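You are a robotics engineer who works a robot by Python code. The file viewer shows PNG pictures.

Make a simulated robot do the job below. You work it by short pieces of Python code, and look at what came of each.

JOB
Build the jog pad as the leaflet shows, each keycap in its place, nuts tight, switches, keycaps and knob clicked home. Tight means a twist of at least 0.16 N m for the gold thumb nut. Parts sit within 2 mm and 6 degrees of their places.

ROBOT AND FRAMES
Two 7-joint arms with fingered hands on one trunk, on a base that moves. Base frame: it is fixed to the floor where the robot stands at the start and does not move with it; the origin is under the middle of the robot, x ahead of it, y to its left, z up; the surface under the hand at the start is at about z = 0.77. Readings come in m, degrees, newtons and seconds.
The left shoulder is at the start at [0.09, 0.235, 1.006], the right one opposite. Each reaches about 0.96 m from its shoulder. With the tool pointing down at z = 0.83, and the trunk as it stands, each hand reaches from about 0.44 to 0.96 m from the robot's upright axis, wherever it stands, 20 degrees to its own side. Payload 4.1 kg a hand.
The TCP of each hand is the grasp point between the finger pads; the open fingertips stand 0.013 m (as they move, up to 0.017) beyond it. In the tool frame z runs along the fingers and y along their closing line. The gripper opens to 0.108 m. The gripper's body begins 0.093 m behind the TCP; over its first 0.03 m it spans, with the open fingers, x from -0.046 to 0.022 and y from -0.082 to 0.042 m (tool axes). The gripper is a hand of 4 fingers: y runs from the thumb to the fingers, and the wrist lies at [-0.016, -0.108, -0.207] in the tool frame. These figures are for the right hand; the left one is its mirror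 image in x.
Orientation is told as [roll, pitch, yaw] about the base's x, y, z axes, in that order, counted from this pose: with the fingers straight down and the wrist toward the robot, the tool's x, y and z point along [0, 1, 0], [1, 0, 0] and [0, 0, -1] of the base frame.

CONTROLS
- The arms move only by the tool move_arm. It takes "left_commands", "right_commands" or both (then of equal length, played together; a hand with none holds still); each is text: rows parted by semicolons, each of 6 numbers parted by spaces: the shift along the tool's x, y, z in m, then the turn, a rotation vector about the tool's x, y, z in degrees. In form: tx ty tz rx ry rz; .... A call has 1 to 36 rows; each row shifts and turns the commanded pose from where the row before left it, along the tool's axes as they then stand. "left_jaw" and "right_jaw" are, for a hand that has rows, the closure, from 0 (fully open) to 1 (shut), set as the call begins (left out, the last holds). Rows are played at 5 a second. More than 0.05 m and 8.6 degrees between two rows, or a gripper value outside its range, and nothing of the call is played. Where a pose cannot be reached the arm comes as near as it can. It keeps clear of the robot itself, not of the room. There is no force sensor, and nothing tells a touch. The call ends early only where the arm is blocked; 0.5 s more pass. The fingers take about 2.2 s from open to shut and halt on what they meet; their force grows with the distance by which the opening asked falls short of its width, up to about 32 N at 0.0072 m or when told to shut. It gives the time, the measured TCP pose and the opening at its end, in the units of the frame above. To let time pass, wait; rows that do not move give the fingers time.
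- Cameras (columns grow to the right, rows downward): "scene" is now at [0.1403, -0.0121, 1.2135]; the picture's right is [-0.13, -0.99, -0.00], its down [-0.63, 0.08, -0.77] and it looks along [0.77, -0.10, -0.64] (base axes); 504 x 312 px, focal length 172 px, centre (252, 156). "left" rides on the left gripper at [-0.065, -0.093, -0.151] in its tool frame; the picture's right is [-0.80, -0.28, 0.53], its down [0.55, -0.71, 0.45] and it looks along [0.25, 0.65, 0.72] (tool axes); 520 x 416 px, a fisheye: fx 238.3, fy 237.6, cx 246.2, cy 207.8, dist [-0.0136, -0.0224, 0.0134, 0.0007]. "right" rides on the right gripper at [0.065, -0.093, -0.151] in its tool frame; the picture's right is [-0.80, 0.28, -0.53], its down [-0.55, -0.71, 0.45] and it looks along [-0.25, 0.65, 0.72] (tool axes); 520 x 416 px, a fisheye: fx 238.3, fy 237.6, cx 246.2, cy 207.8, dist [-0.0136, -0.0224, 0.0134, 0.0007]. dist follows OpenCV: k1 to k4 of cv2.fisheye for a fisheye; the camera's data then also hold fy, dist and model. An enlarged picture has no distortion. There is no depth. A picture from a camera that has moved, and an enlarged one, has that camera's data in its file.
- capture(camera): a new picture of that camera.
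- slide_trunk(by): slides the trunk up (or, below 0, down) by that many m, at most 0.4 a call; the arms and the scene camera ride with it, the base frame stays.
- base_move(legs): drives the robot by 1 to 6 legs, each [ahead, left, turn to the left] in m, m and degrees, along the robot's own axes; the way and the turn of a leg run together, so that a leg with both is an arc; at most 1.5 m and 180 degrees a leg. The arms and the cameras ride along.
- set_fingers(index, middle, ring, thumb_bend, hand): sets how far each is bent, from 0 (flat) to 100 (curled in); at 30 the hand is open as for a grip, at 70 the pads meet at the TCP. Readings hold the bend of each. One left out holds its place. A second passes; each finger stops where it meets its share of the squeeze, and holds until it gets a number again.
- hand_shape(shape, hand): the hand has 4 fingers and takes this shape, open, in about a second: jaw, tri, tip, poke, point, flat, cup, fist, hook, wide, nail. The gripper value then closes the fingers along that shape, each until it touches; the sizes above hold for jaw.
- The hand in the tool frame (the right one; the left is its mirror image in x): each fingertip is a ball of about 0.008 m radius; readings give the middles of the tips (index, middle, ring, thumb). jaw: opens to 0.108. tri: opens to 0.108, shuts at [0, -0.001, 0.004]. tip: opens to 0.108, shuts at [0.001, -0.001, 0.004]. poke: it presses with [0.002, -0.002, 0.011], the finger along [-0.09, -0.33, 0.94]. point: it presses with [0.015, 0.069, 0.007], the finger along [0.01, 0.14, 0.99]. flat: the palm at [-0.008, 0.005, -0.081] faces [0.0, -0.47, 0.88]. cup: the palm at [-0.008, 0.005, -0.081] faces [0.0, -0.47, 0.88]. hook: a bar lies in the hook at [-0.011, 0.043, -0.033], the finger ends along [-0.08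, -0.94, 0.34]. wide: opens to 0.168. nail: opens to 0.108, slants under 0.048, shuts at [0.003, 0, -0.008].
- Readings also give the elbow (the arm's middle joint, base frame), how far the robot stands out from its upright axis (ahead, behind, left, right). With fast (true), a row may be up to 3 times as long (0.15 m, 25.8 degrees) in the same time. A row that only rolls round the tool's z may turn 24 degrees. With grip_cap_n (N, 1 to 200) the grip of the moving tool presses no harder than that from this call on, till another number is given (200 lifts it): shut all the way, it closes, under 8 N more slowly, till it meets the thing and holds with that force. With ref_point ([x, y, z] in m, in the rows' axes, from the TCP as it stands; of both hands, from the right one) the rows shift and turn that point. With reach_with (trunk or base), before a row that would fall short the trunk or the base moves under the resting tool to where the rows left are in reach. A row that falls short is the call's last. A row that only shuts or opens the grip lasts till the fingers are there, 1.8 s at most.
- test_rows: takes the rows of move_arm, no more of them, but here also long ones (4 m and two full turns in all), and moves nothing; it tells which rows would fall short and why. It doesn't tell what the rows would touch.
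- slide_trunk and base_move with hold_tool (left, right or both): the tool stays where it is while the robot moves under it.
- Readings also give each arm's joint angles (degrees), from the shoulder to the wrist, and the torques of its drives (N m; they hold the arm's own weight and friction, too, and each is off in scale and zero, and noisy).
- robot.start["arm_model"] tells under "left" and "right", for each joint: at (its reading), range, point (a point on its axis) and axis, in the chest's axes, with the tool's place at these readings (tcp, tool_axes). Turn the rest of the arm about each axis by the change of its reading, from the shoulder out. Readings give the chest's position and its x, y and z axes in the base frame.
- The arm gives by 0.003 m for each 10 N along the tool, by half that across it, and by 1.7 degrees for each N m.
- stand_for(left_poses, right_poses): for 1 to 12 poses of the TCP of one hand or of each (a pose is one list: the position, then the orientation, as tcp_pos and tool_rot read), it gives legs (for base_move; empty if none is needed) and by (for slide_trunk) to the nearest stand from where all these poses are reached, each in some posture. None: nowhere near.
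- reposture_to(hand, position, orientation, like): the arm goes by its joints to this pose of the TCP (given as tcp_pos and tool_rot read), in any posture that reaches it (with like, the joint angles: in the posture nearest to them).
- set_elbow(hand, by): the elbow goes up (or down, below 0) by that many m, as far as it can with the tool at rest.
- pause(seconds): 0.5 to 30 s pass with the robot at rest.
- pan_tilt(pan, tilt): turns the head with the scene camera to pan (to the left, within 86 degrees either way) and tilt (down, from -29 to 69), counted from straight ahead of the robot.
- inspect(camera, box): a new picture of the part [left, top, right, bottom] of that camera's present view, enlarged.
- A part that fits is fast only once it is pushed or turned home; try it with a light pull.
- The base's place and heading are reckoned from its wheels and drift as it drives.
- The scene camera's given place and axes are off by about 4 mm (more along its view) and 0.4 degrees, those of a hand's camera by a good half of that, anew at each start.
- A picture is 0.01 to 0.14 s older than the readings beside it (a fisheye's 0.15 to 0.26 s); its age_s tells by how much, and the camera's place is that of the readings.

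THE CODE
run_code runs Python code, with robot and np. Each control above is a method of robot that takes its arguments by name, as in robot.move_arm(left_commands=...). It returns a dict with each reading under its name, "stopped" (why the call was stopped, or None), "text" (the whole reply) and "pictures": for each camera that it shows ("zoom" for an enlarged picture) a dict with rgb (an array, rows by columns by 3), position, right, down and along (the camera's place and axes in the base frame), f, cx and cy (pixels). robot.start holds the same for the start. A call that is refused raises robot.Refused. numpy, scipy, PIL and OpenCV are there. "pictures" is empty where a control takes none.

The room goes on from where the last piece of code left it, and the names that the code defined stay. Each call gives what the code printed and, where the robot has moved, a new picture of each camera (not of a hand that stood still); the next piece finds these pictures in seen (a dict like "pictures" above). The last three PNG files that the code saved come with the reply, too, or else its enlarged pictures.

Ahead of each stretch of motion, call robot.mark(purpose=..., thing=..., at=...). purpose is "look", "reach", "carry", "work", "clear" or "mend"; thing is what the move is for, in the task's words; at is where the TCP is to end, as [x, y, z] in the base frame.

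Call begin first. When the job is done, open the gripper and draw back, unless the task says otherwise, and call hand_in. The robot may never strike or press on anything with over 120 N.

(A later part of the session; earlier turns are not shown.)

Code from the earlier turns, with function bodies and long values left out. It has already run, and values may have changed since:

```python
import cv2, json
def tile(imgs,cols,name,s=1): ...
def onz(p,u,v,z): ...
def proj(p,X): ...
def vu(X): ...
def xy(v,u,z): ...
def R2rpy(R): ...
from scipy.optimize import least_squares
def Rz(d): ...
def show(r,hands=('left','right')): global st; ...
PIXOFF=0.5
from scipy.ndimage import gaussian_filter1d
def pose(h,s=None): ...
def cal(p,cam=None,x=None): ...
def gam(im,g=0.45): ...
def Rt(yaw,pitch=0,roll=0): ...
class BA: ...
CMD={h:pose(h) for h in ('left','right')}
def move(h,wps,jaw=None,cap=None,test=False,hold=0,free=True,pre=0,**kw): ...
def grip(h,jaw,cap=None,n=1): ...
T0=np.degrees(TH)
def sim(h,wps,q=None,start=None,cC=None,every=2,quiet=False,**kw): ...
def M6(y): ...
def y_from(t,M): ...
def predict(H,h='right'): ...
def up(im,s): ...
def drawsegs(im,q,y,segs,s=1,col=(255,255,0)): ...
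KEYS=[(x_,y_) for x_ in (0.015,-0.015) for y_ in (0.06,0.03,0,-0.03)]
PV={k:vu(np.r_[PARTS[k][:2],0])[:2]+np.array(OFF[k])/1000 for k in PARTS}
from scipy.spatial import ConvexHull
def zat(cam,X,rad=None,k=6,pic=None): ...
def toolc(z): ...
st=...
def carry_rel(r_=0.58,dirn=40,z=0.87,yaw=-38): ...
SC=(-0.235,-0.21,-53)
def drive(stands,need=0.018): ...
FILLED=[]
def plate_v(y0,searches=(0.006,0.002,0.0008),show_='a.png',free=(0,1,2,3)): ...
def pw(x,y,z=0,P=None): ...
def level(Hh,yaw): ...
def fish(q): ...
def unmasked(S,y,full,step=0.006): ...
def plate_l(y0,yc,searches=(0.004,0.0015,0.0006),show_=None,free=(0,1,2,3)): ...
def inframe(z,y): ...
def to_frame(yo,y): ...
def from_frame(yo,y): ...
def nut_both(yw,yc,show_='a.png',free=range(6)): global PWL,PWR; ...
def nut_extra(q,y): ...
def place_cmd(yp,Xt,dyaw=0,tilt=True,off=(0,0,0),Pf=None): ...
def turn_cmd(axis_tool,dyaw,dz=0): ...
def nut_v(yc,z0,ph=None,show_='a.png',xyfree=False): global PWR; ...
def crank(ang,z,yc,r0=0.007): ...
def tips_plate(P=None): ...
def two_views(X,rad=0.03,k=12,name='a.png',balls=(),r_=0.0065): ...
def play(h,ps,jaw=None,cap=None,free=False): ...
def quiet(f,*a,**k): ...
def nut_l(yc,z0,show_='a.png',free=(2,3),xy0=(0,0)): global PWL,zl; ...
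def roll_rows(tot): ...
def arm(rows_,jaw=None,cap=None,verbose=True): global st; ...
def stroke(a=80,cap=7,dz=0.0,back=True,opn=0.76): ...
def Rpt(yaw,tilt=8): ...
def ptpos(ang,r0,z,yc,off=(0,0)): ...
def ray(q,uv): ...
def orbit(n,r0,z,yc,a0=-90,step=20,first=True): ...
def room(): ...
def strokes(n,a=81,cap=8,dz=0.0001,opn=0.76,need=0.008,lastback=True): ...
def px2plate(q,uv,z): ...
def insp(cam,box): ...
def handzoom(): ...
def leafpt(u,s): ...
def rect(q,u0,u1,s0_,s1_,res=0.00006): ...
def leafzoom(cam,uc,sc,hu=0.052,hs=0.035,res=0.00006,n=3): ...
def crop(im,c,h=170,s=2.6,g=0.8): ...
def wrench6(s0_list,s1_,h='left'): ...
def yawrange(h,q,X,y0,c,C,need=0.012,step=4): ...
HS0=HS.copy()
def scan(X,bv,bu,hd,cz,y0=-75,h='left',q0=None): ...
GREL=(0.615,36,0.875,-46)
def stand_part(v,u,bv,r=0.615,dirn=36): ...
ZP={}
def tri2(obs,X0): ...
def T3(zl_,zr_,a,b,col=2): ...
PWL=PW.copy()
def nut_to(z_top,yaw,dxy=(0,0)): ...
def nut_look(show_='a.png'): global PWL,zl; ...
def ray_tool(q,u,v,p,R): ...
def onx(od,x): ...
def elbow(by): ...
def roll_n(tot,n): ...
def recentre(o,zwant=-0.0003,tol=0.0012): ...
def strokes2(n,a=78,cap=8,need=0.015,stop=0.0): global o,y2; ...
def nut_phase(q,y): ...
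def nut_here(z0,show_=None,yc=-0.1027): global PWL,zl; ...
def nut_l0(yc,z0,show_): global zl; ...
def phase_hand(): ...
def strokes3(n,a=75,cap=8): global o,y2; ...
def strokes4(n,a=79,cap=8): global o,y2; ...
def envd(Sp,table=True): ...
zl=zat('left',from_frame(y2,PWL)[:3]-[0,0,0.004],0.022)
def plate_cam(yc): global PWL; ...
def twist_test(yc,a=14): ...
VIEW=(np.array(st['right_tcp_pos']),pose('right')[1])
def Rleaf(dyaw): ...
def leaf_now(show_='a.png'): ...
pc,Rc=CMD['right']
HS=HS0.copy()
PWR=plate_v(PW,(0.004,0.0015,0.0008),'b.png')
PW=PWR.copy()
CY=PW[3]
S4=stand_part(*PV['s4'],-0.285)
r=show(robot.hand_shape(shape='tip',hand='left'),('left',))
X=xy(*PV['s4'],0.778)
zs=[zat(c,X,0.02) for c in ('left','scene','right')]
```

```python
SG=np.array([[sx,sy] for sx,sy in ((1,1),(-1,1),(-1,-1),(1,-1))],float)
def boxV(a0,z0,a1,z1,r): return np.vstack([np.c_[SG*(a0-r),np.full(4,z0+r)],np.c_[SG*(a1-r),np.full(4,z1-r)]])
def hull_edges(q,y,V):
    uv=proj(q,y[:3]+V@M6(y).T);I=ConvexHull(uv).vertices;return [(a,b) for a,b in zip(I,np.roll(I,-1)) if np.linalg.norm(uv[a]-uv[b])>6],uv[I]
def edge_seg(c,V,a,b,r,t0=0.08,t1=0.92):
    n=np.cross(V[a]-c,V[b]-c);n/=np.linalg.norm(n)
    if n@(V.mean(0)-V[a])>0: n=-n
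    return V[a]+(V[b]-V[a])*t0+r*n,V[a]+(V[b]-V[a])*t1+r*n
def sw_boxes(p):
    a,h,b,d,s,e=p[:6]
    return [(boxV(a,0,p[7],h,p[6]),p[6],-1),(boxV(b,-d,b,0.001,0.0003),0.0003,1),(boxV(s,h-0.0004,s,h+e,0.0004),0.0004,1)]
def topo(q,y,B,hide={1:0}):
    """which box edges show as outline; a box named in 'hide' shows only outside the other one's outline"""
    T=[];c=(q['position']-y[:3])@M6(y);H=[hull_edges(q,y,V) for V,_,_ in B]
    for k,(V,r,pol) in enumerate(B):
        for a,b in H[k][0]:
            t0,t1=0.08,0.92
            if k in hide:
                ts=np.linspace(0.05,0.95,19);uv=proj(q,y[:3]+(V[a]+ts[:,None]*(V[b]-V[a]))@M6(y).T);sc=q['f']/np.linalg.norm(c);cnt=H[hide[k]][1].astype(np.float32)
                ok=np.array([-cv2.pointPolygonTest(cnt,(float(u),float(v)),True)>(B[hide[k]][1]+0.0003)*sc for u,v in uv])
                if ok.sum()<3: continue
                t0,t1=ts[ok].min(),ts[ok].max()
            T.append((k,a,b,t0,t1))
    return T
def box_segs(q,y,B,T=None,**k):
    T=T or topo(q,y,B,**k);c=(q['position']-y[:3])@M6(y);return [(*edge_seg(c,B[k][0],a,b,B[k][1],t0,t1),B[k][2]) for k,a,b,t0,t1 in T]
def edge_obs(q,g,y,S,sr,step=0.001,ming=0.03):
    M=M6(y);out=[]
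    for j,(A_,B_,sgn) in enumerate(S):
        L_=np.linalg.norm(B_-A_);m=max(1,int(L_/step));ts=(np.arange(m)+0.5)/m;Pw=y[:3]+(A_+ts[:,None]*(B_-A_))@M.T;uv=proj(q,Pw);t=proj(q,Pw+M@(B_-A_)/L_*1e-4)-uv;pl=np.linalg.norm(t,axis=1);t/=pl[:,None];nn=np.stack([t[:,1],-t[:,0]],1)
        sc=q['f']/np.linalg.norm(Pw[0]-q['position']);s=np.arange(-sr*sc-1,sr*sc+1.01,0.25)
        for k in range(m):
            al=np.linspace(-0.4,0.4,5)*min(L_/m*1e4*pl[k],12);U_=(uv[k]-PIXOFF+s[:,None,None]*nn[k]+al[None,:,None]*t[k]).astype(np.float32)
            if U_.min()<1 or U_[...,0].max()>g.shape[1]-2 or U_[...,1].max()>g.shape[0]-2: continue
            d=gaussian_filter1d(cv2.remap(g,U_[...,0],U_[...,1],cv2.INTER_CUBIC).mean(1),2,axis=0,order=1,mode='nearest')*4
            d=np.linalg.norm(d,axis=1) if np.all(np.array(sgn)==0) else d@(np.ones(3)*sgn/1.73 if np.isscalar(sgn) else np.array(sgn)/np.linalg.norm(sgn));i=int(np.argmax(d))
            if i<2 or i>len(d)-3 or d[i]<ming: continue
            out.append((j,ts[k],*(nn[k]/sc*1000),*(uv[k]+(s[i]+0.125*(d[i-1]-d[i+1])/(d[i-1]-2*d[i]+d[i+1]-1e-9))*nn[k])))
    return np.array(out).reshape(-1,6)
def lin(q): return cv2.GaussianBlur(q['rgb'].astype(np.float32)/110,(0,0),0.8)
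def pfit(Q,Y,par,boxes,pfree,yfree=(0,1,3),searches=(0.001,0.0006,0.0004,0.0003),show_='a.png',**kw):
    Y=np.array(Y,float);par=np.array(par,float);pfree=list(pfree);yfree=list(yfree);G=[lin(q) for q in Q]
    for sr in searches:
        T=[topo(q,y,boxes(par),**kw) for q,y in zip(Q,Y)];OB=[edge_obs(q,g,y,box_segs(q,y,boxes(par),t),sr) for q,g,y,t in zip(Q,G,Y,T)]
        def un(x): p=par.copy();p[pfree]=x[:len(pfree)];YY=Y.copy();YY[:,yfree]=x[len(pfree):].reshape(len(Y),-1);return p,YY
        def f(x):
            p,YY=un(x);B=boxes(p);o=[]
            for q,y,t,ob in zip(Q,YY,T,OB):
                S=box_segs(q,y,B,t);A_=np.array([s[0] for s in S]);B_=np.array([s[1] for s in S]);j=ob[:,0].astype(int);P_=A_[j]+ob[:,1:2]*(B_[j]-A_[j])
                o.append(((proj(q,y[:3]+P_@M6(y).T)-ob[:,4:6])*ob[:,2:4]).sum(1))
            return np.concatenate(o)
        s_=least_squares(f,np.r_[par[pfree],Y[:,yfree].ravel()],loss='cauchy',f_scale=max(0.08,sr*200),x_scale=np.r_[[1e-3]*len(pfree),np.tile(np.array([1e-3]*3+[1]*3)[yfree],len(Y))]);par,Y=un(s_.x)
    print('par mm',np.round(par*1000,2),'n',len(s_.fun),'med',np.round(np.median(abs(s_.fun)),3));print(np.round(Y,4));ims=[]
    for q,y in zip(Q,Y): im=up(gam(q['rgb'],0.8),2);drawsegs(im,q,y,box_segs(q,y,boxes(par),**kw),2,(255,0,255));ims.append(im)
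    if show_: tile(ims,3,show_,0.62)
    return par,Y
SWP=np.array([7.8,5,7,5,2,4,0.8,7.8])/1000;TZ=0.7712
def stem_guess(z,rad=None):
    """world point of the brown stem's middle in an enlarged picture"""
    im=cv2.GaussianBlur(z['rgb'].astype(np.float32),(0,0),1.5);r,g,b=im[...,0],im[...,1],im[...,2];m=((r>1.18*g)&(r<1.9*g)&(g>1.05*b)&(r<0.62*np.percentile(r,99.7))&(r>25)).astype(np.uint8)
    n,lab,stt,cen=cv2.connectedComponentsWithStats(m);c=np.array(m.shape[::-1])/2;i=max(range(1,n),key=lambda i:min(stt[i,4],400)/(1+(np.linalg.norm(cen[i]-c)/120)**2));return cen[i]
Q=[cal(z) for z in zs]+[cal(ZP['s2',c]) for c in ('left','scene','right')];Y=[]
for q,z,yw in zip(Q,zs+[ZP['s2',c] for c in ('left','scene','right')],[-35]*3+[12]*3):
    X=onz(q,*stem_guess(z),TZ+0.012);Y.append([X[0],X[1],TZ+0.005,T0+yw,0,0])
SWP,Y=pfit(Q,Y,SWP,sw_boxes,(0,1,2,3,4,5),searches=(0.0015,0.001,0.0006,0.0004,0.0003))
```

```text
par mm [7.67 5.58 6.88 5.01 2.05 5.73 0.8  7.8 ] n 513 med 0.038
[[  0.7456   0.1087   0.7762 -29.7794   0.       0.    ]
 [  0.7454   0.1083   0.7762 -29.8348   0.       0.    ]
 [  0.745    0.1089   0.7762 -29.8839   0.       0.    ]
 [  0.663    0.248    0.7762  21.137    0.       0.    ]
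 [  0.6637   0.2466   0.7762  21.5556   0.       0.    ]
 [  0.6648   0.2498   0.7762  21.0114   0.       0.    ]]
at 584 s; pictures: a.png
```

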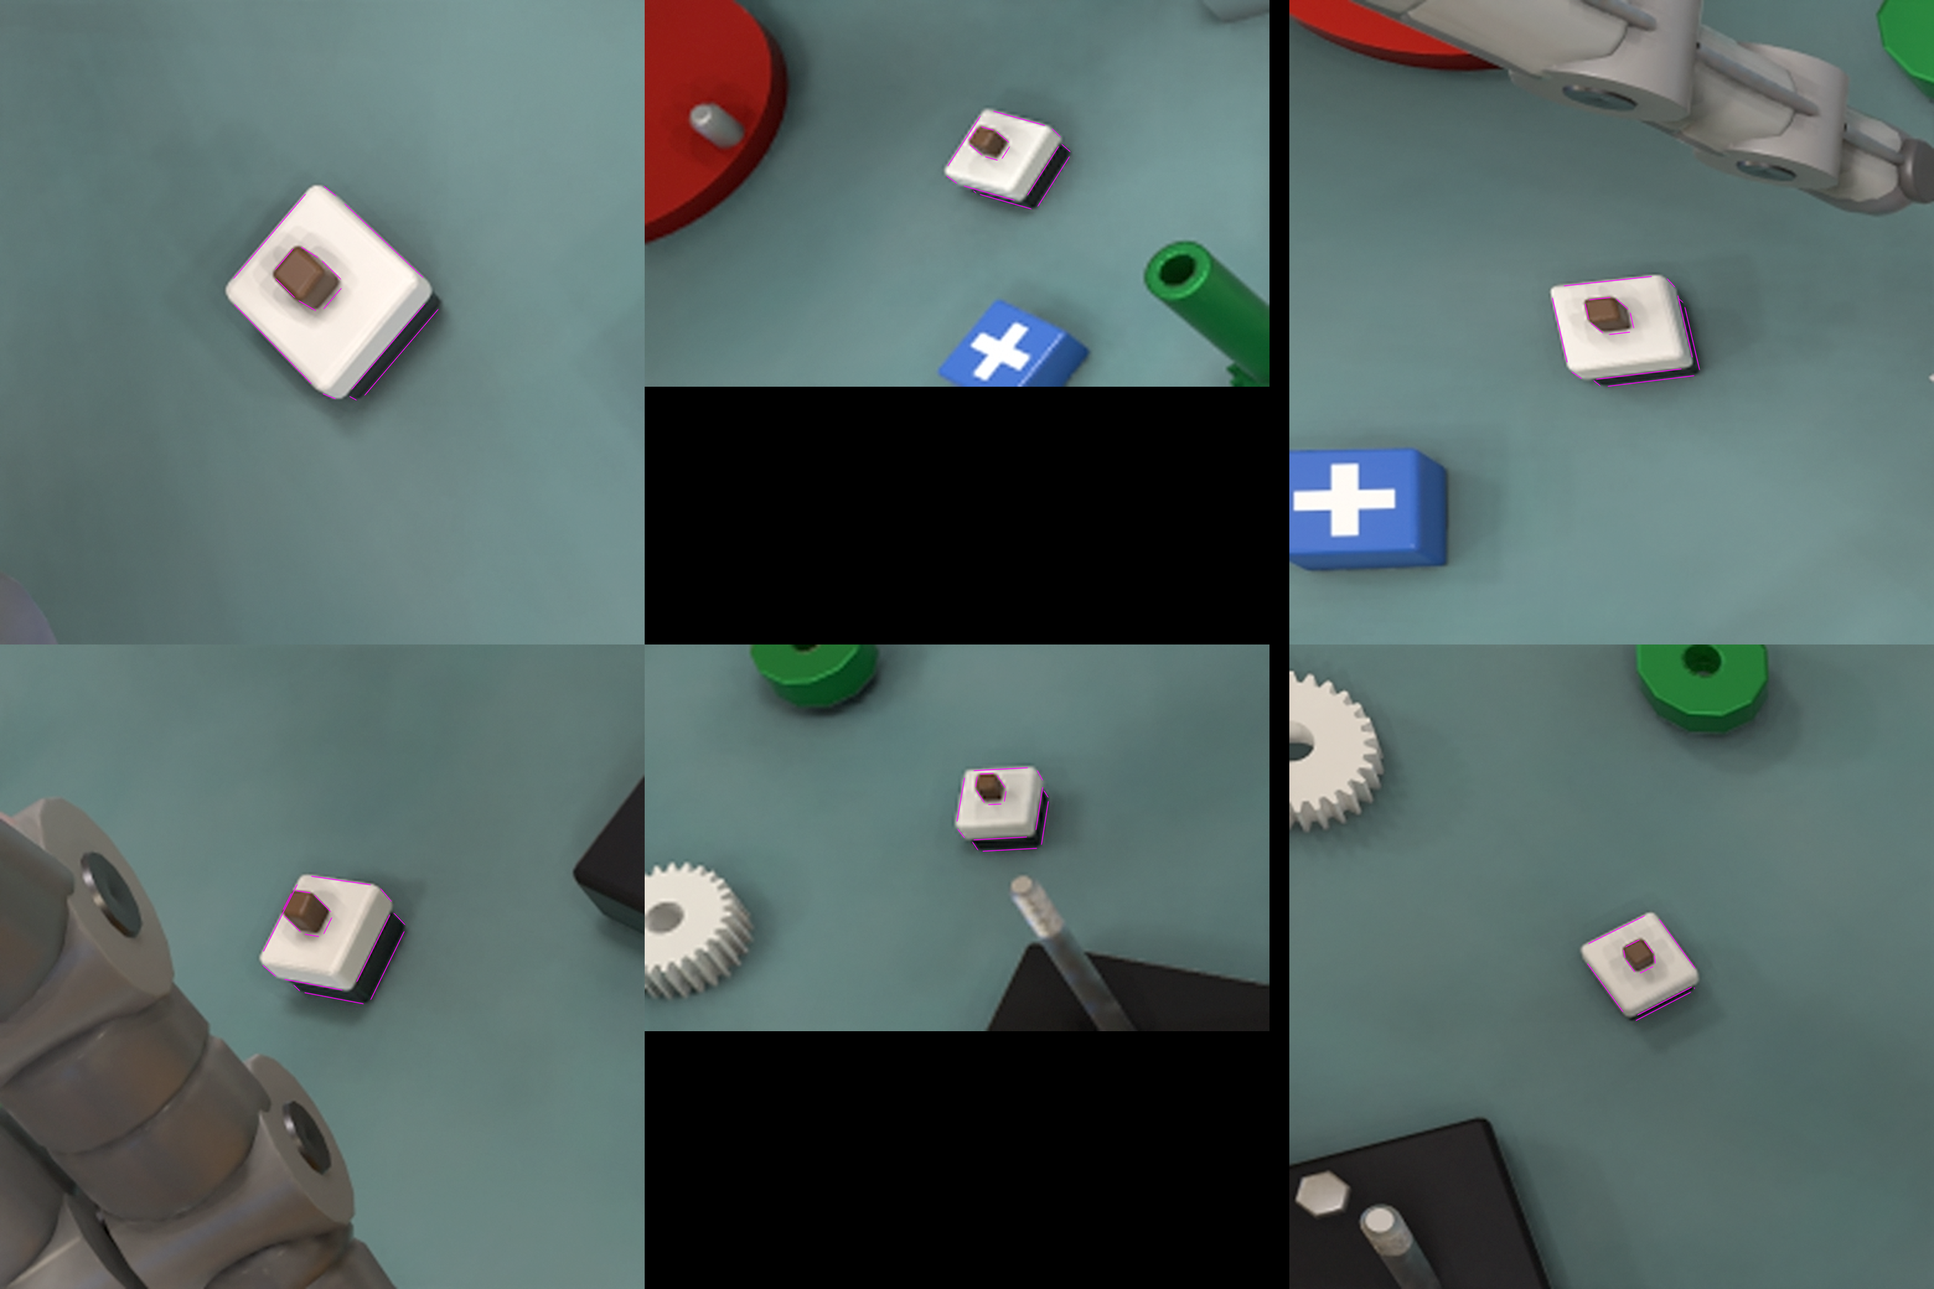

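```python
def sw_boxes(p):
    a,h,b,d,s,e=p[:6]
    return [(boxV(a,0,a,h,p[6]),p[6],-1),(boxV(b,-d,b,0.001,0.0003),0.0003,1),(boxV(s,p[7],s,e,0.0004),0.0004,1)]
SWP=np.array([7.75,5.7,6.9,5,2.05,11.3,0.8,6.0])/1000
SWP,Y=pfit(Q,Y,SWP,sw_boxes,(0,1,2,3,4,5,7),show_=None)
def bfit(Q,y,B,free=(0,1,3),searches=(0.0015,0.0008,0.0004,0.0003),prior=None,show_='a.png',y0=None,**kw):
    """pose of a thing made of boxes from one or more calibrated pictures"""
    y=np.array(y,float);y0=y.copy() if y0 is None else y0;free=list(free);G=[lin(q) for q in Q]
    for sr in searches:
        OB=[]
        for q,g in zip(Q,G):
            S=box_segs(q,y,B,**kw);ob=edge_obs(q,g,y,S,sr);j=ob[:,0].astype(int);A_=np.array([s[0] for s in S]);B_=np.array([s[1] for s in S]);OB.append((q,A_[j]+ob[:,1:2]*(B_[j]-A_[j]),ob))
        def f(x):
            yy=y.copy();yy[free]=x;o=[((proj(q,yy[:3]+P_@M6(yy).T)-ob[:,4:6])*ob[:,2:4]).sum(1) for q,P_,ob in OB if len(ob)]
            if prior is not None: o.append(((yy-y0)/np.array(prior))[free]*0.1)
            return np.concatenate(o)
        s_=least_squares(f,y[free],loss='cauchy',f_scale=max(0.07,sr*200),x_scale=np.array([1e-3]*3+[1]*3)[free]);y[free]=s_.x
    global FITQ,FITIM
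    FITQ=(len(s_.fun),int((abs(s_.fun)<0.15).sum()),round(float(np.median(abs(s_.fun))),3));print('bfit',np.round(y,4),FITQ);FITIM=[]
    for q in Q: im=up(gam(q['rgb'],0.8),2);drawsegs(im,q,y,box_segs(q,y,B,**kw),2,(255,0,255));FITIM.append(im)
    if show_: tile(FITIM,2,show_,0.75)
    return y
SWB=sw_boxes(SWP)
def in_tool(z,y):
    pt,Rt_=toolc(z);M=Rt_.T@M6(y);a=np.degrees(np.arctan2(M[0,0],M[1,0]));return Rt_.T@(y[:3]-pt),M,(a+45)%90-45
def grasp_cmd(z,y,want,yaw_near):
    pt,Rt_=toolc(z);ty=R2rpy(Rt_)[2];yw=y[3]-90*round((y[3]-yaw_near)/90);pc_,Rc_=CMD['left'];Rn=Rt(R2rpy(Rc_)[2]+yw-ty)
    return pc_+(y[:3]-Rt(yw)@np.array(want))-pt,Rn
ys=bfit([cal(zs[0])],Y[0],SWB,show_=None);WS=np.array([0,0,0.0082])
tg=grasp_cmd(zs[0],ys,WS+[0,0,0.016],-30);sim('left',[tg],quiet=True)
move('left',[tg],v=0.025,w=6,jaw=0.74,cap=6,free=False,hold=2);print(st['left_fingertips'])
z=zat('left',ys[:3]+[0,0,0.006],0.032);ys=bfit([cal(z)],ys,SWB,free=(0,1,2,3));print(in_tool(z,ys))
```

```text
par mm [ 7.71  5.66  6.92  5.02  2.07 11.19  0.8   5.91] n 500 med 0.036
[[  0.7456   0.1087   0.7762 -29.7463   0.       0.    ]
 [  0.7454   0.1083   0.7762 -29.8825   0.       0.    ]
 [  0.745    0.109    0.7762 -29.867    0.       0.    ]
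 [  0.663    0.2479   0.7762  21.1774   0.       0.    ]
 [  0.6637   0.2466   0.7762  21.6179   0.       0.    ]
 [  0.6648   0.2499   0.7762  21.0171   0.       0.    ]]
bfit [  0.7456   0.1087   0.7762 -29.7462   0.       0.    ] (76, 76, 0.029)
rows 5 worst (0.1, 'chart', 2, 4) end [ 40  86 -85 123  16 -26  67] 
t 588.0 stopped None base [0.22, -0.2111, -4.5] chest [0.2263, -0.2075, 1.202]
left [0.7473, 0.1077, 0.7996] vu [0.2694 0.0807 0.7996] [0.0, -0.2, -30.1] w 0.029 q [37.7, 86.5, -82.3, 123.4, 15.6, -25.8, 66.3]
  rows 8 err mm [-0.6 -1.4  0.1] deg [-0.1  -0.17 -0.4 ] [60.0, 93.0, 95.0, 59.0]
[[0.0, 0.0213, 0.0038], [0.0095, -0.0035, -0.051], [0.0275, -0.0072, -0.0602], [0.0011, -0.0215, 0.0031]]
bfit [  0.7454   0.1089   0.7769 -29.8148   0.       0.    ] (83, 81, 0.017)
(array([-0.0006, -0.0006,  0.0239]), array([[ 0.0052,  1.    ,  0.0018],
       [ 1.    , -0.0052,  0.0012],
       [ 0.0012,  0.0018, -1.    ]]), np.float64(0.2967053122736374))
at 588 s; pictures: scene, left, a.png
```

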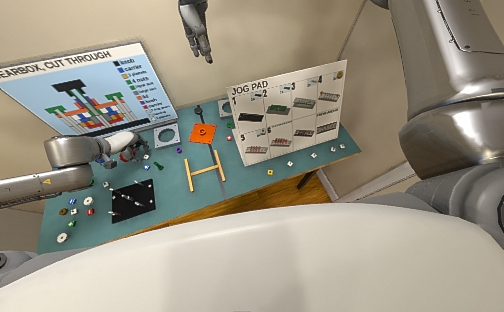

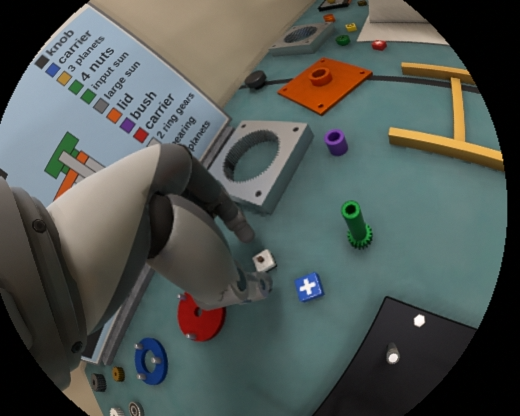

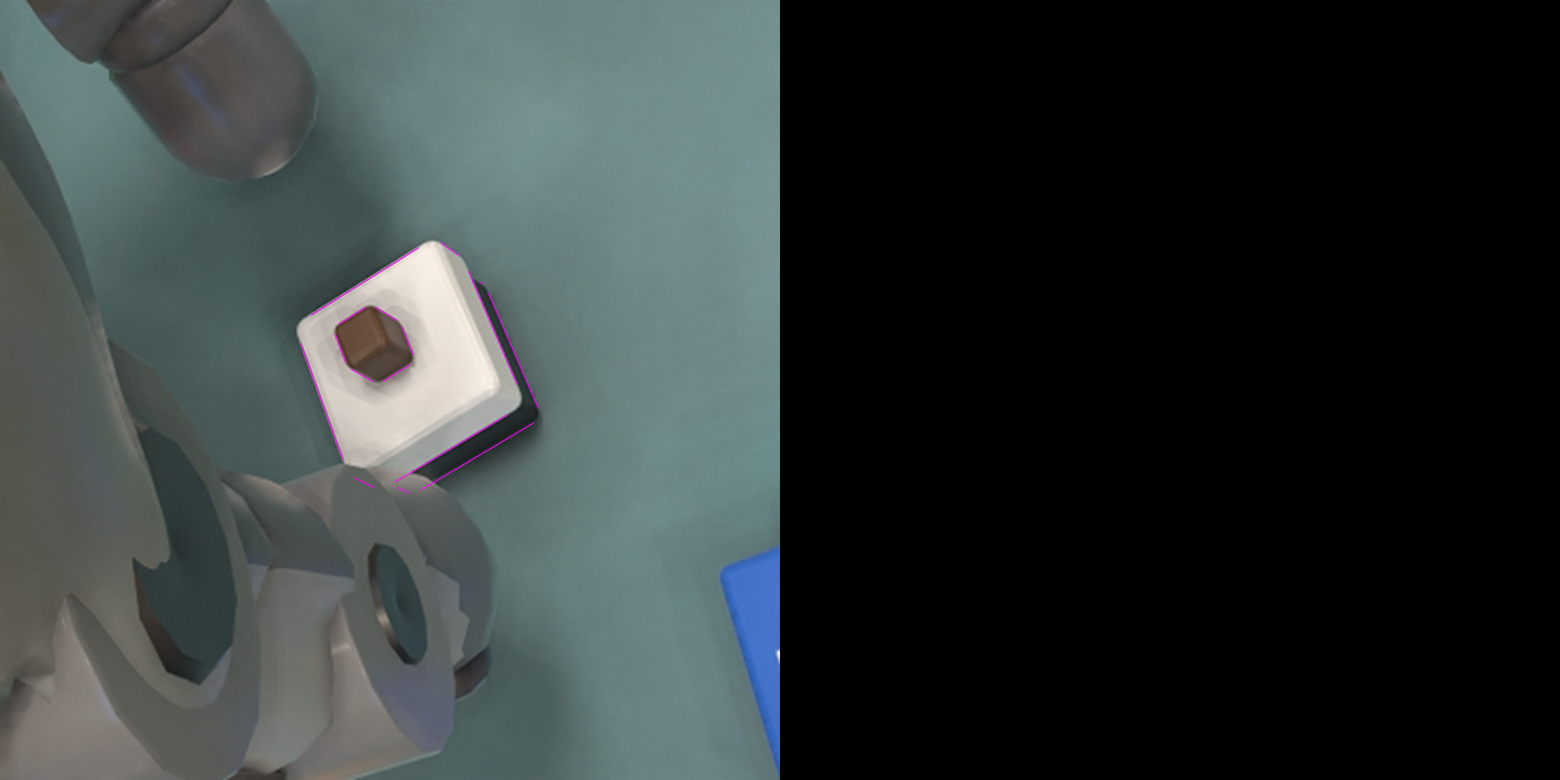

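```python
tg=grasp_cmd(z,ys,WS,-30)
move('left',[tg],v=0.008,free=False,hold=0)
z=zat('left',ys[:3]+[0,0,0.004],0.02);ys=bfit([cal(z)],ys,SWB,free=(0,1,2,3),show_=None);print(in_tool(z,ys)[::2]);I0=FITIM[0]
grip('left',1.0,5)
z=zat('left',ys[:3]+[0,0,0.004],0.02);ys=bfit([cal(z)],ys,SWB,free=range(6),prior=[.003,.003,.001,10,5,5],show_=None);print(in_tool(z,ys)[::2])
z2=zat('scene',ys[:3],0.03)
tile([I0,FITIM[0],up(gam(z2['rgb'],0.7),2)],3,'a.png',0.62)
```

```text
t 589.1 stopped None base [0.22, -0.2111, -4.5] chest [0.2264, -0.2075, 1.202]
left [0.7457, 0.1083, 0.7839] vu [0.2679 0.0814 0.7839] [-0.1, -0.1, -29.6] w 0.0286 q [35.4, 84.8, -81.3, 121.7, 13.5, -25.8, 67.4]
  rows 4 err mm [-1.5 -0.6  0.1] deg [-0.14 -0.04 -0.19] [58.0, 93.0, 95.0, 59.0]
bfit [  0.7457   0.1079   0.7743 -29.7322   0.       0.    ] (89, 85, 0.022)
(array([ 0.0002, -0.0002,  0.0104]), np.float64(-0.11718279598721892))
t 590.6 stopped None base [0.22, -0.2111, -4.5] chest [0.2263, -0.2075, 1.202]
left [0.7456, 0.1082, 0.784] vu [0.2678 0.0813 0.784 ] [-0.1, -0.1, -29.6] w 0.0127 q [35.4, 84.8, -81.3, 121.7, 13.5, -25.8, 67.5]
   [67.0, 96.0, 98.0, 64.0] [[-0.001, 0.0113, 0.0042], [0.0097, -0.0027, -0.0562], [0.0266, -0.0078, -0.0639], [-0.0006, -0.0163, 0.0033]]
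bfit [  0.7431   0.1091   0.7768 -26.8032  12.4278  -0.6261] (56, 39, 0.042)
(array([-0.    , -0.0031,  0.008 ]), np.float64(2.8560017365087376))
at 591 s; pictures: scene, left, a.png
```

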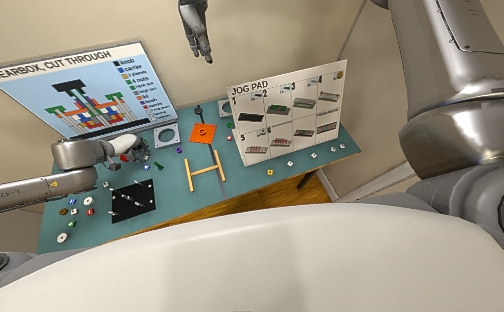

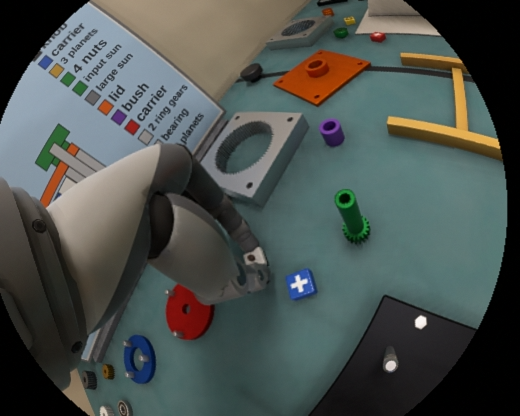

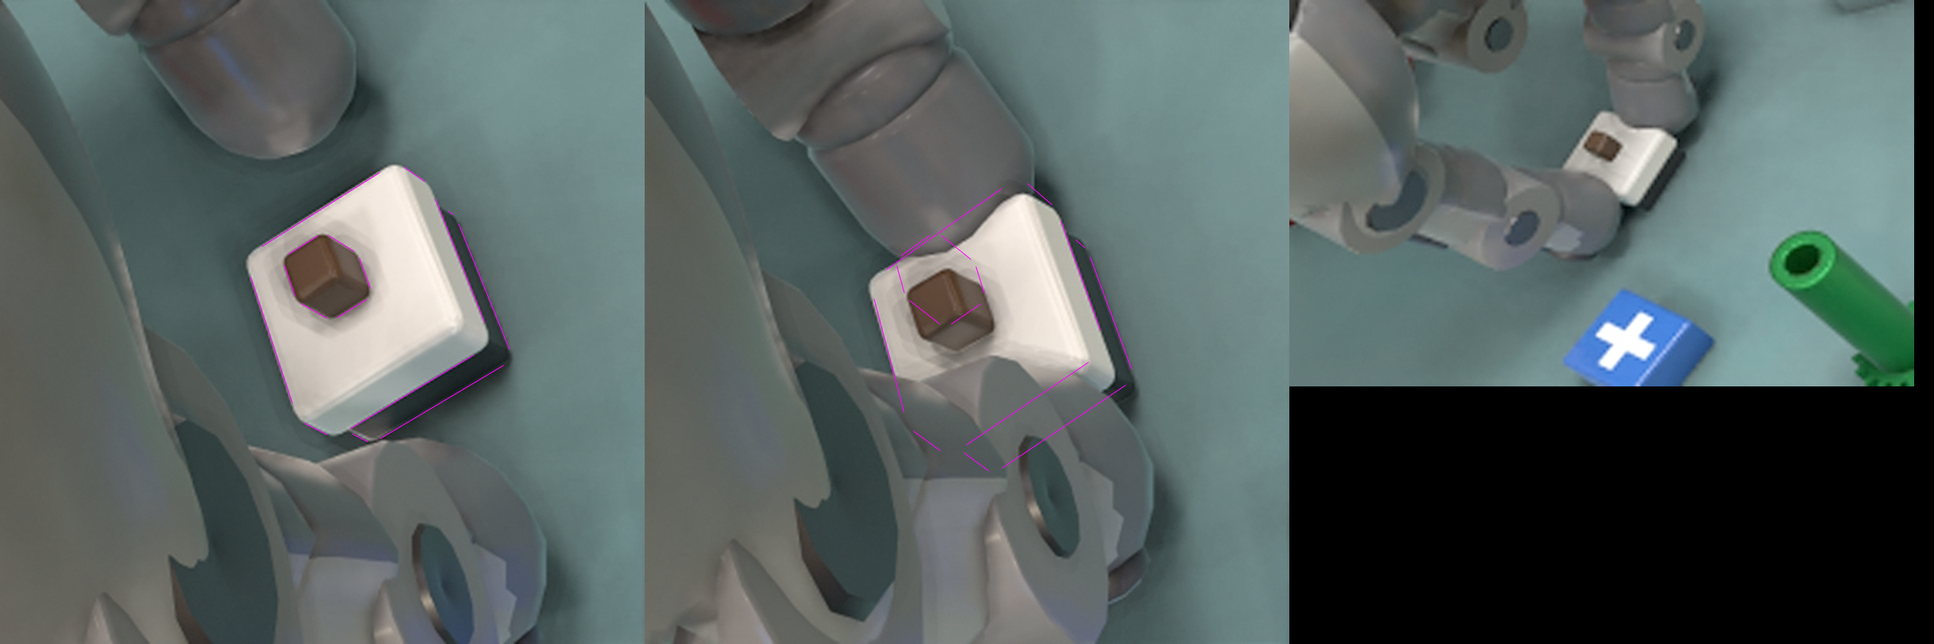

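```python
def held_sw(y,free=range(6),show_='a.png',prior=[.003,.003,.0006,10,6,6]):
    z=zat('left',y[:3]+[0,0,0.004],0.03);q=cal(z);y=np.array(y,float);S_=y[:3]+M6(y)@[0,0,0.0087];o_,d=ray(q,*stem_guess(z));y[:3]+=o_+d*((S_-o_)@d)-S_
    y=bfit([q],y,SWB,free=free,prior=prior,searches=(0.001,0.0006,0.0004,0.0003),show_=show_);P_,M,a=in_tool(z,y)
    print('  in tool',np.round(P_*1000,1),'yaw %.1f'%a,'axis in tool',np.round(np.degrees(M[:2,2]),1));return y,(P_,M),z
ys[3:]=[-29.8,0,0];ys[2]=0.7755
ys,Hs,z=held_sw(ys,show_='b.png')
robot.mark(purpose='carry',thing='switch',at=[float(x) for x in pw(*KEYS[3],0.01)])
move('left',[(CMD['left'][0]+[0,0,0.015],CMD['left'][1]),carry_rel(*GREL)],v=0.025,blend=0.01,hold=1);print(st['left_fingertips'])
ys,Hs,z=held_sw(predict(Hs,'left'))
```

```text
bfit [  0.7426   0.1095   0.7764 -32.3768  -2.5086  -0.4051] (63, 56, 0.025)
  in tool [ 0.1 -3.6  8.4] yaw -2.8 axis in tool [ 0.4 -2.4]
t 592.5 stopped None base [0.22, -0.2111, -4.5] chest [0.2277, -0.2094, 1.2018]
left [0.7417, 0.1097, 0.8758] vu [0.2641 0.0832 0.8758] [-0.1, -0.2, -50.8] w 0.0126 q [73.4, 94.7, -110.2, 129.4, 58.0, -14.4, 19.9]
  rows 7 err mm [-2.7 -0.5  0.8] deg [-0.22 -0.05 -0.3 ] [67.0, 100.0, 100.0, 63.0]
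[[-0.001, 0.0113, 0.0042], [0.01, -0.0031, -0.0606], [0.0267, -0.006, -0.0695], [-0.0006, -0.0163, 0.0033]]
bfit [  0.7393   0.113    0.8678 -53.2182  -1.3516   0.3039] (62, 56, 0.019)
  in tool [ 0.1 -3.5  8.2] yaw -2.6 axis in tool [-0.4 -1.2]
at 592 s; pictures: scene, left, b.png, a.png
```

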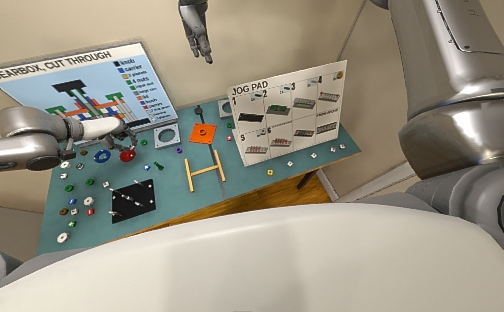

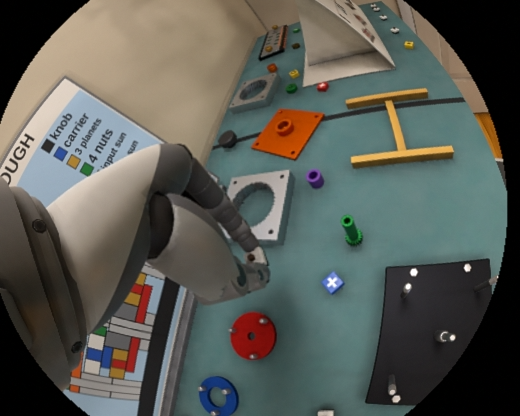

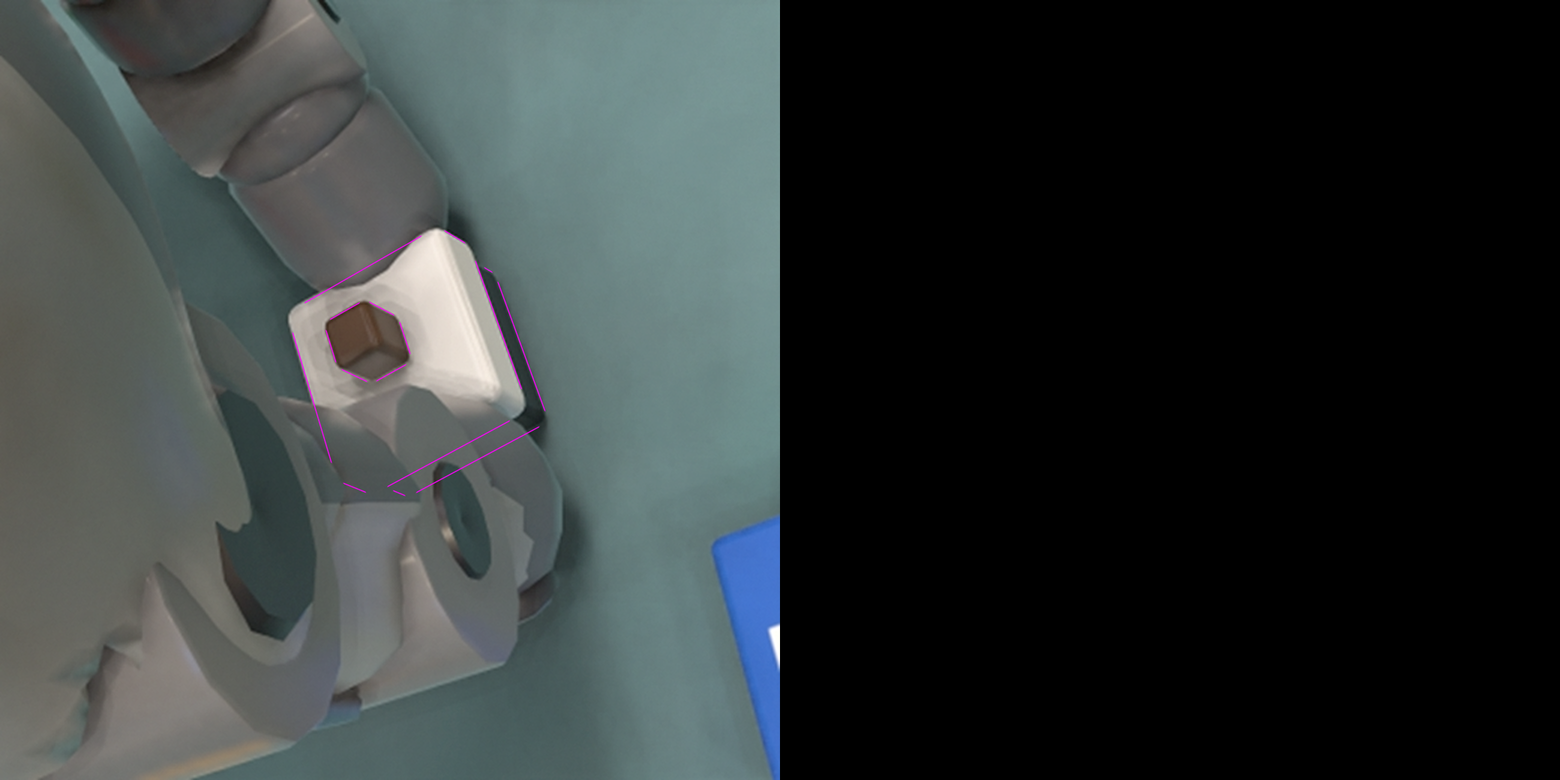

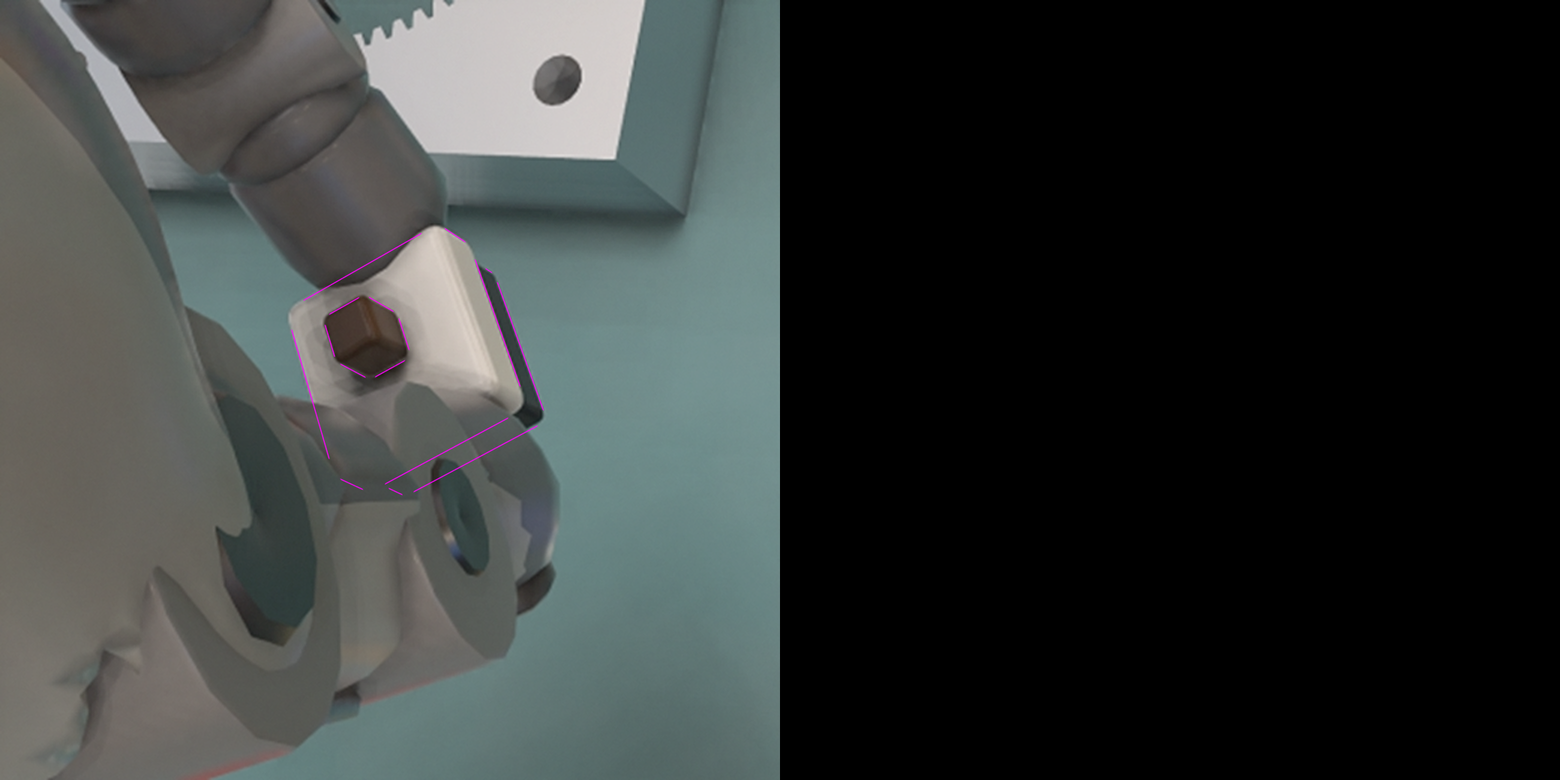

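```python
def to_pad():
    global PWR,PW,PWL,CY
    drive([SC]);P=PW.copy();P[4:]=0;PWR=plate_v(P,(0.01,0.004,0.0015,0.0008),None);PW=PWR.copy();PW[2]=0.788;PWL=PW.copy();CY=PW[3]
def hover_cmd(Hh,X,yaw_part):
    """tool pose that holds the thing upright at X, turned to yaw_part (mod 90), the tool near yaw CY-90"""
    best=None
    for k in range(4):
        R=Rz(yaw_part+90*k)@Hh[1].T;d=abs((R2rpy(R)[2]-(CY-90)+180)%360-180)
        if best is None or d<best[0]: best=(d,R)
    R=best[1];return X-R@Hh[0],R
def go_over(Hh,X,**kw):
    tg=hover_cmd(Hh,X,CY);w=[(tg[0]+[0,0,0.028],tg[1]),tg];sim('left',w,v=0.04,w=6,blend=0.02,quiet=True);move('left',w,v=0.04,w=6,blend=0.02,free=False,hold=1);print(room())
def stereo(y,B,key,guess=None,show_='a.png',free=range(6),prior=[.002,.002,.002,6,4,4],**kw):
    """y: world guess. Gives the pose in the plate frame from both cameras, each against its own sight of the plate"""
    global PWL,PWR,zl
    P=PWL.copy();P[4:]=0;P,_=quiet(plate_l,P,key[1],(0.005,0.002,0.001));PWL,t1=quiet(plate_l,P,key[1],(0.001,0.0008,0.0005),None,range(6))
    P=PWR.copy();PWR,t2=quiet(plate_v,P,(0.003,0.0015,0.0008),None);print(t1.strip()[-28:],'|',t2.strip()[-28:])
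    zl=zat('left',y[:3]+[0,0,0.004],0.03);y0=to_frame(y,PWL);zr=zat('right',from_frame(y0,PWR)[:3]+[0,0,0.004],k=9)
    ql,qr=inframe(zl,PWL),inframe(zr,PWR)
    if guess is not None: y0=guess(ql,zl,y0)
    y1=quiet(bfit,[ql],y0,B,free=free,prior=[.002,.002,.0005,6,4,4],searches=(0.001,0.0006,0.0004),show_=None,**kw)[0]
    yp=bfit([ql,qr],y1,B,free=free,prior=prior,searches=(0.001,0.0006,0.0004,0.0003),show_=show_,**kw)
    P_,M,a=in_tool(zl,from_frame(yp,PWL));M0=M6(yp)
    print('  rel key mm',np.round((yp[:3]-[*key,0])*1000,2),'yaw %.1f'%((yp[3]+45)%90-45),'axis',np.round(np.degrees(M0[:2,2]),1),'| in tool',np.round(P_*1000,1),'| mono',np.round((y1[:3]-[*key,0])*1000,2))
    return yp,(P_,M)
def sw_guess(q,z,y):
    y=y.copy();S_=y[:3]+M6(y)@[0,0,0.0087];o_,d=ray(q,*stem_guess(z));y[:3]+=o_+d*((S_-o_)@d)-S_;return y
def pred_cam(Hh):
    z=zat('left',pose('left')[0],0.03);pt,Rt_=toolc(z);return y_from(pt+Rt_@Hh[0],Rt_@Hh[1])
to_pad();key=KEYS[3]
go_over(Hs,pw(*key,0.011))
yp,Hs=stereo(pred_cam(Hs),SWB,key,sw_guess)
```

```text
base clearance {'left': (0.037, 'leaf', 0, 1.0), 'right': (0.065, 'leaf', 0, 0.6)}
t 594.9 stopped None base [0.2784, -0.2321, -46.4] chest [0.2818, -0.2321, 1.2029]
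left [0.877, -0.3438, 0.8762] vu [ 0.3524 -0.3817  0.8762] [-0.1, -0.1, -92.9] w 0.0126 q [73.4, 94.7, -110.2, 129.4, 58.1, -14.4, 19.9]
efit [ 0.9456 -0.5678  0.7884  8.1704  0.      0.    ] n 358 inl 345 med 0.076
rows 10 worst (0.037, 'back', 1, 8) end [  75   54 -103   87   67  -21   34] 
t 597.3 stopped None base [0.2784, -0.232, -46.3] chest [0.2829, -0.2346, 1.2013]
left [0.9649, -0.6008, 0.8068] vu [ 0.4137 -0.6463  0.8068] [-0.5, 1.3, -79.5] w 0.0126 q [74.1, 54.8, -101.8, 87.4, 67.2, -21.5, 33.2]
  rows 11 err mm [-0.4 -1.8 -0.4] deg [ 0.06  0.13 -0.22] [67.0, 100.0, 100.0, 63.0]
(0.036, 'back')
312] n 279 inl 277 med 0.031 |    ] n 341 inl 320 med 0.075
bfit [  0.0142  -0.0315   0.0123 -90.134    0.3382   0.9085] (109, 87, 0.032)
  rel key mm [-0.81 -1.51 12.28] yaw -0.1 axis [-0.9 -0.3] | in tool [ 0.5 -3.6  8.3] | mono [-1.02 -1.15 12.71]
at 597 s; pictures: scene, right, left, a.png
```

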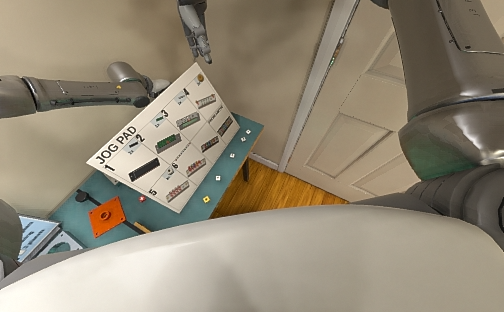

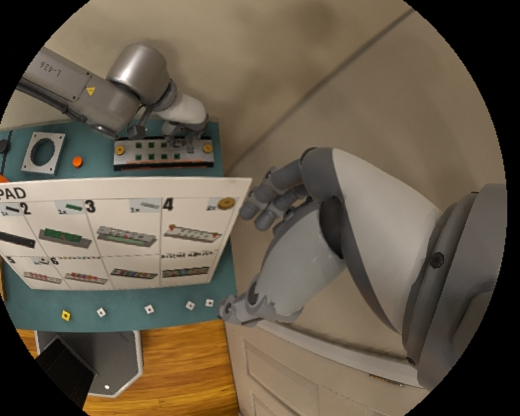

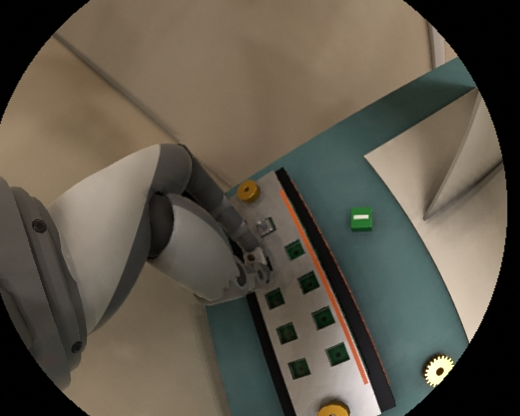

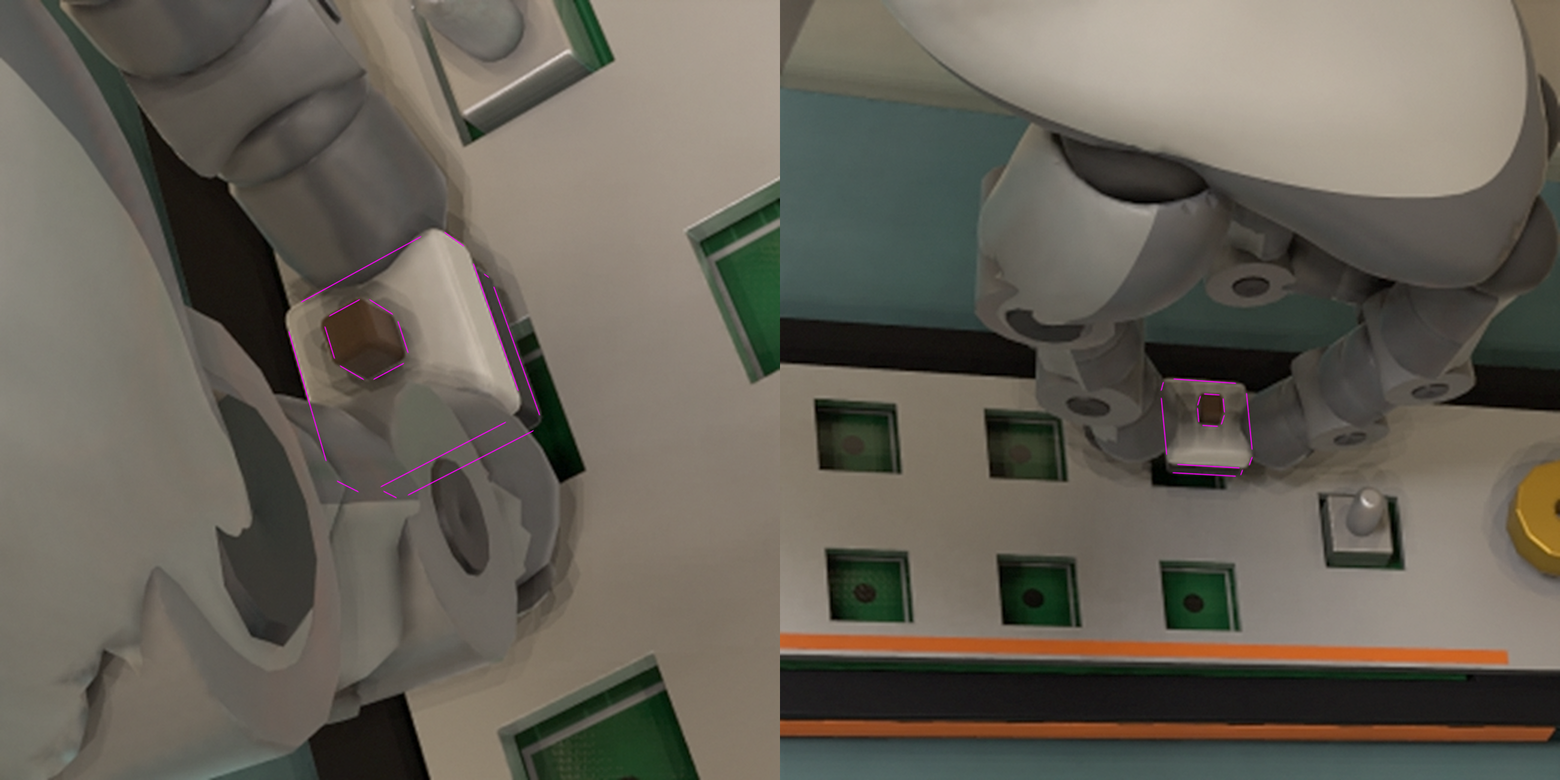

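```python
yp,Hs=stereo(from_frame(yp,PWL),SWB,key)
print(np.round(tips_plate(PWL)*1000,1), st['left_bend'], st['left_opening'] if 'left_opening' in st else list(st.keys()))
```

```text
289] n 279 inl 277 med 0.031 |    ] n 345 inl 328 med 0.076
bfit [  0.0143  -0.0316   0.0122 -90.3238   0.0701   1.0287] (111, 82, 0.047)
  rel key mm [-0.74 -1.6  12.18] yaw -0.3 axis [-1.  -0.1] | in tool [ 0.6 -3.5  8.4] | mono [-0.95 -1.25 12.59]
[[ 13.6 -47.3  16.9]
 [ 25.3 -34.2  81.9]
 [ 42.  -30.8  90.5]
 [ 12.8 -19.8  18.6]] [67.0, 100.0, 100.0, 63.0] ['stopped', 'text', 'clock', 'left_tcp_pos', 'left_tool_rot', 'left_width', 'left_shape', 'left_bend', 'left_fingertips', 'left_joint angles', 'left_joint torques', 'left_elbow', 'right_tcp_pos', 'right_tool_rot', 'right_width', 'right_shape', 'right_bend', 'right_fingertips', 'right_joint angles', 'right_joint torques', 'right_elbow', "left joints allow a turn about the tool's z of", 'trunk travel left (down, up)', 'robot x, y, heading', 'stands out', 'chest position', 'chest axes', 'head pan, tilt', 'pictures']
at 597 s; pictures: a.png
```

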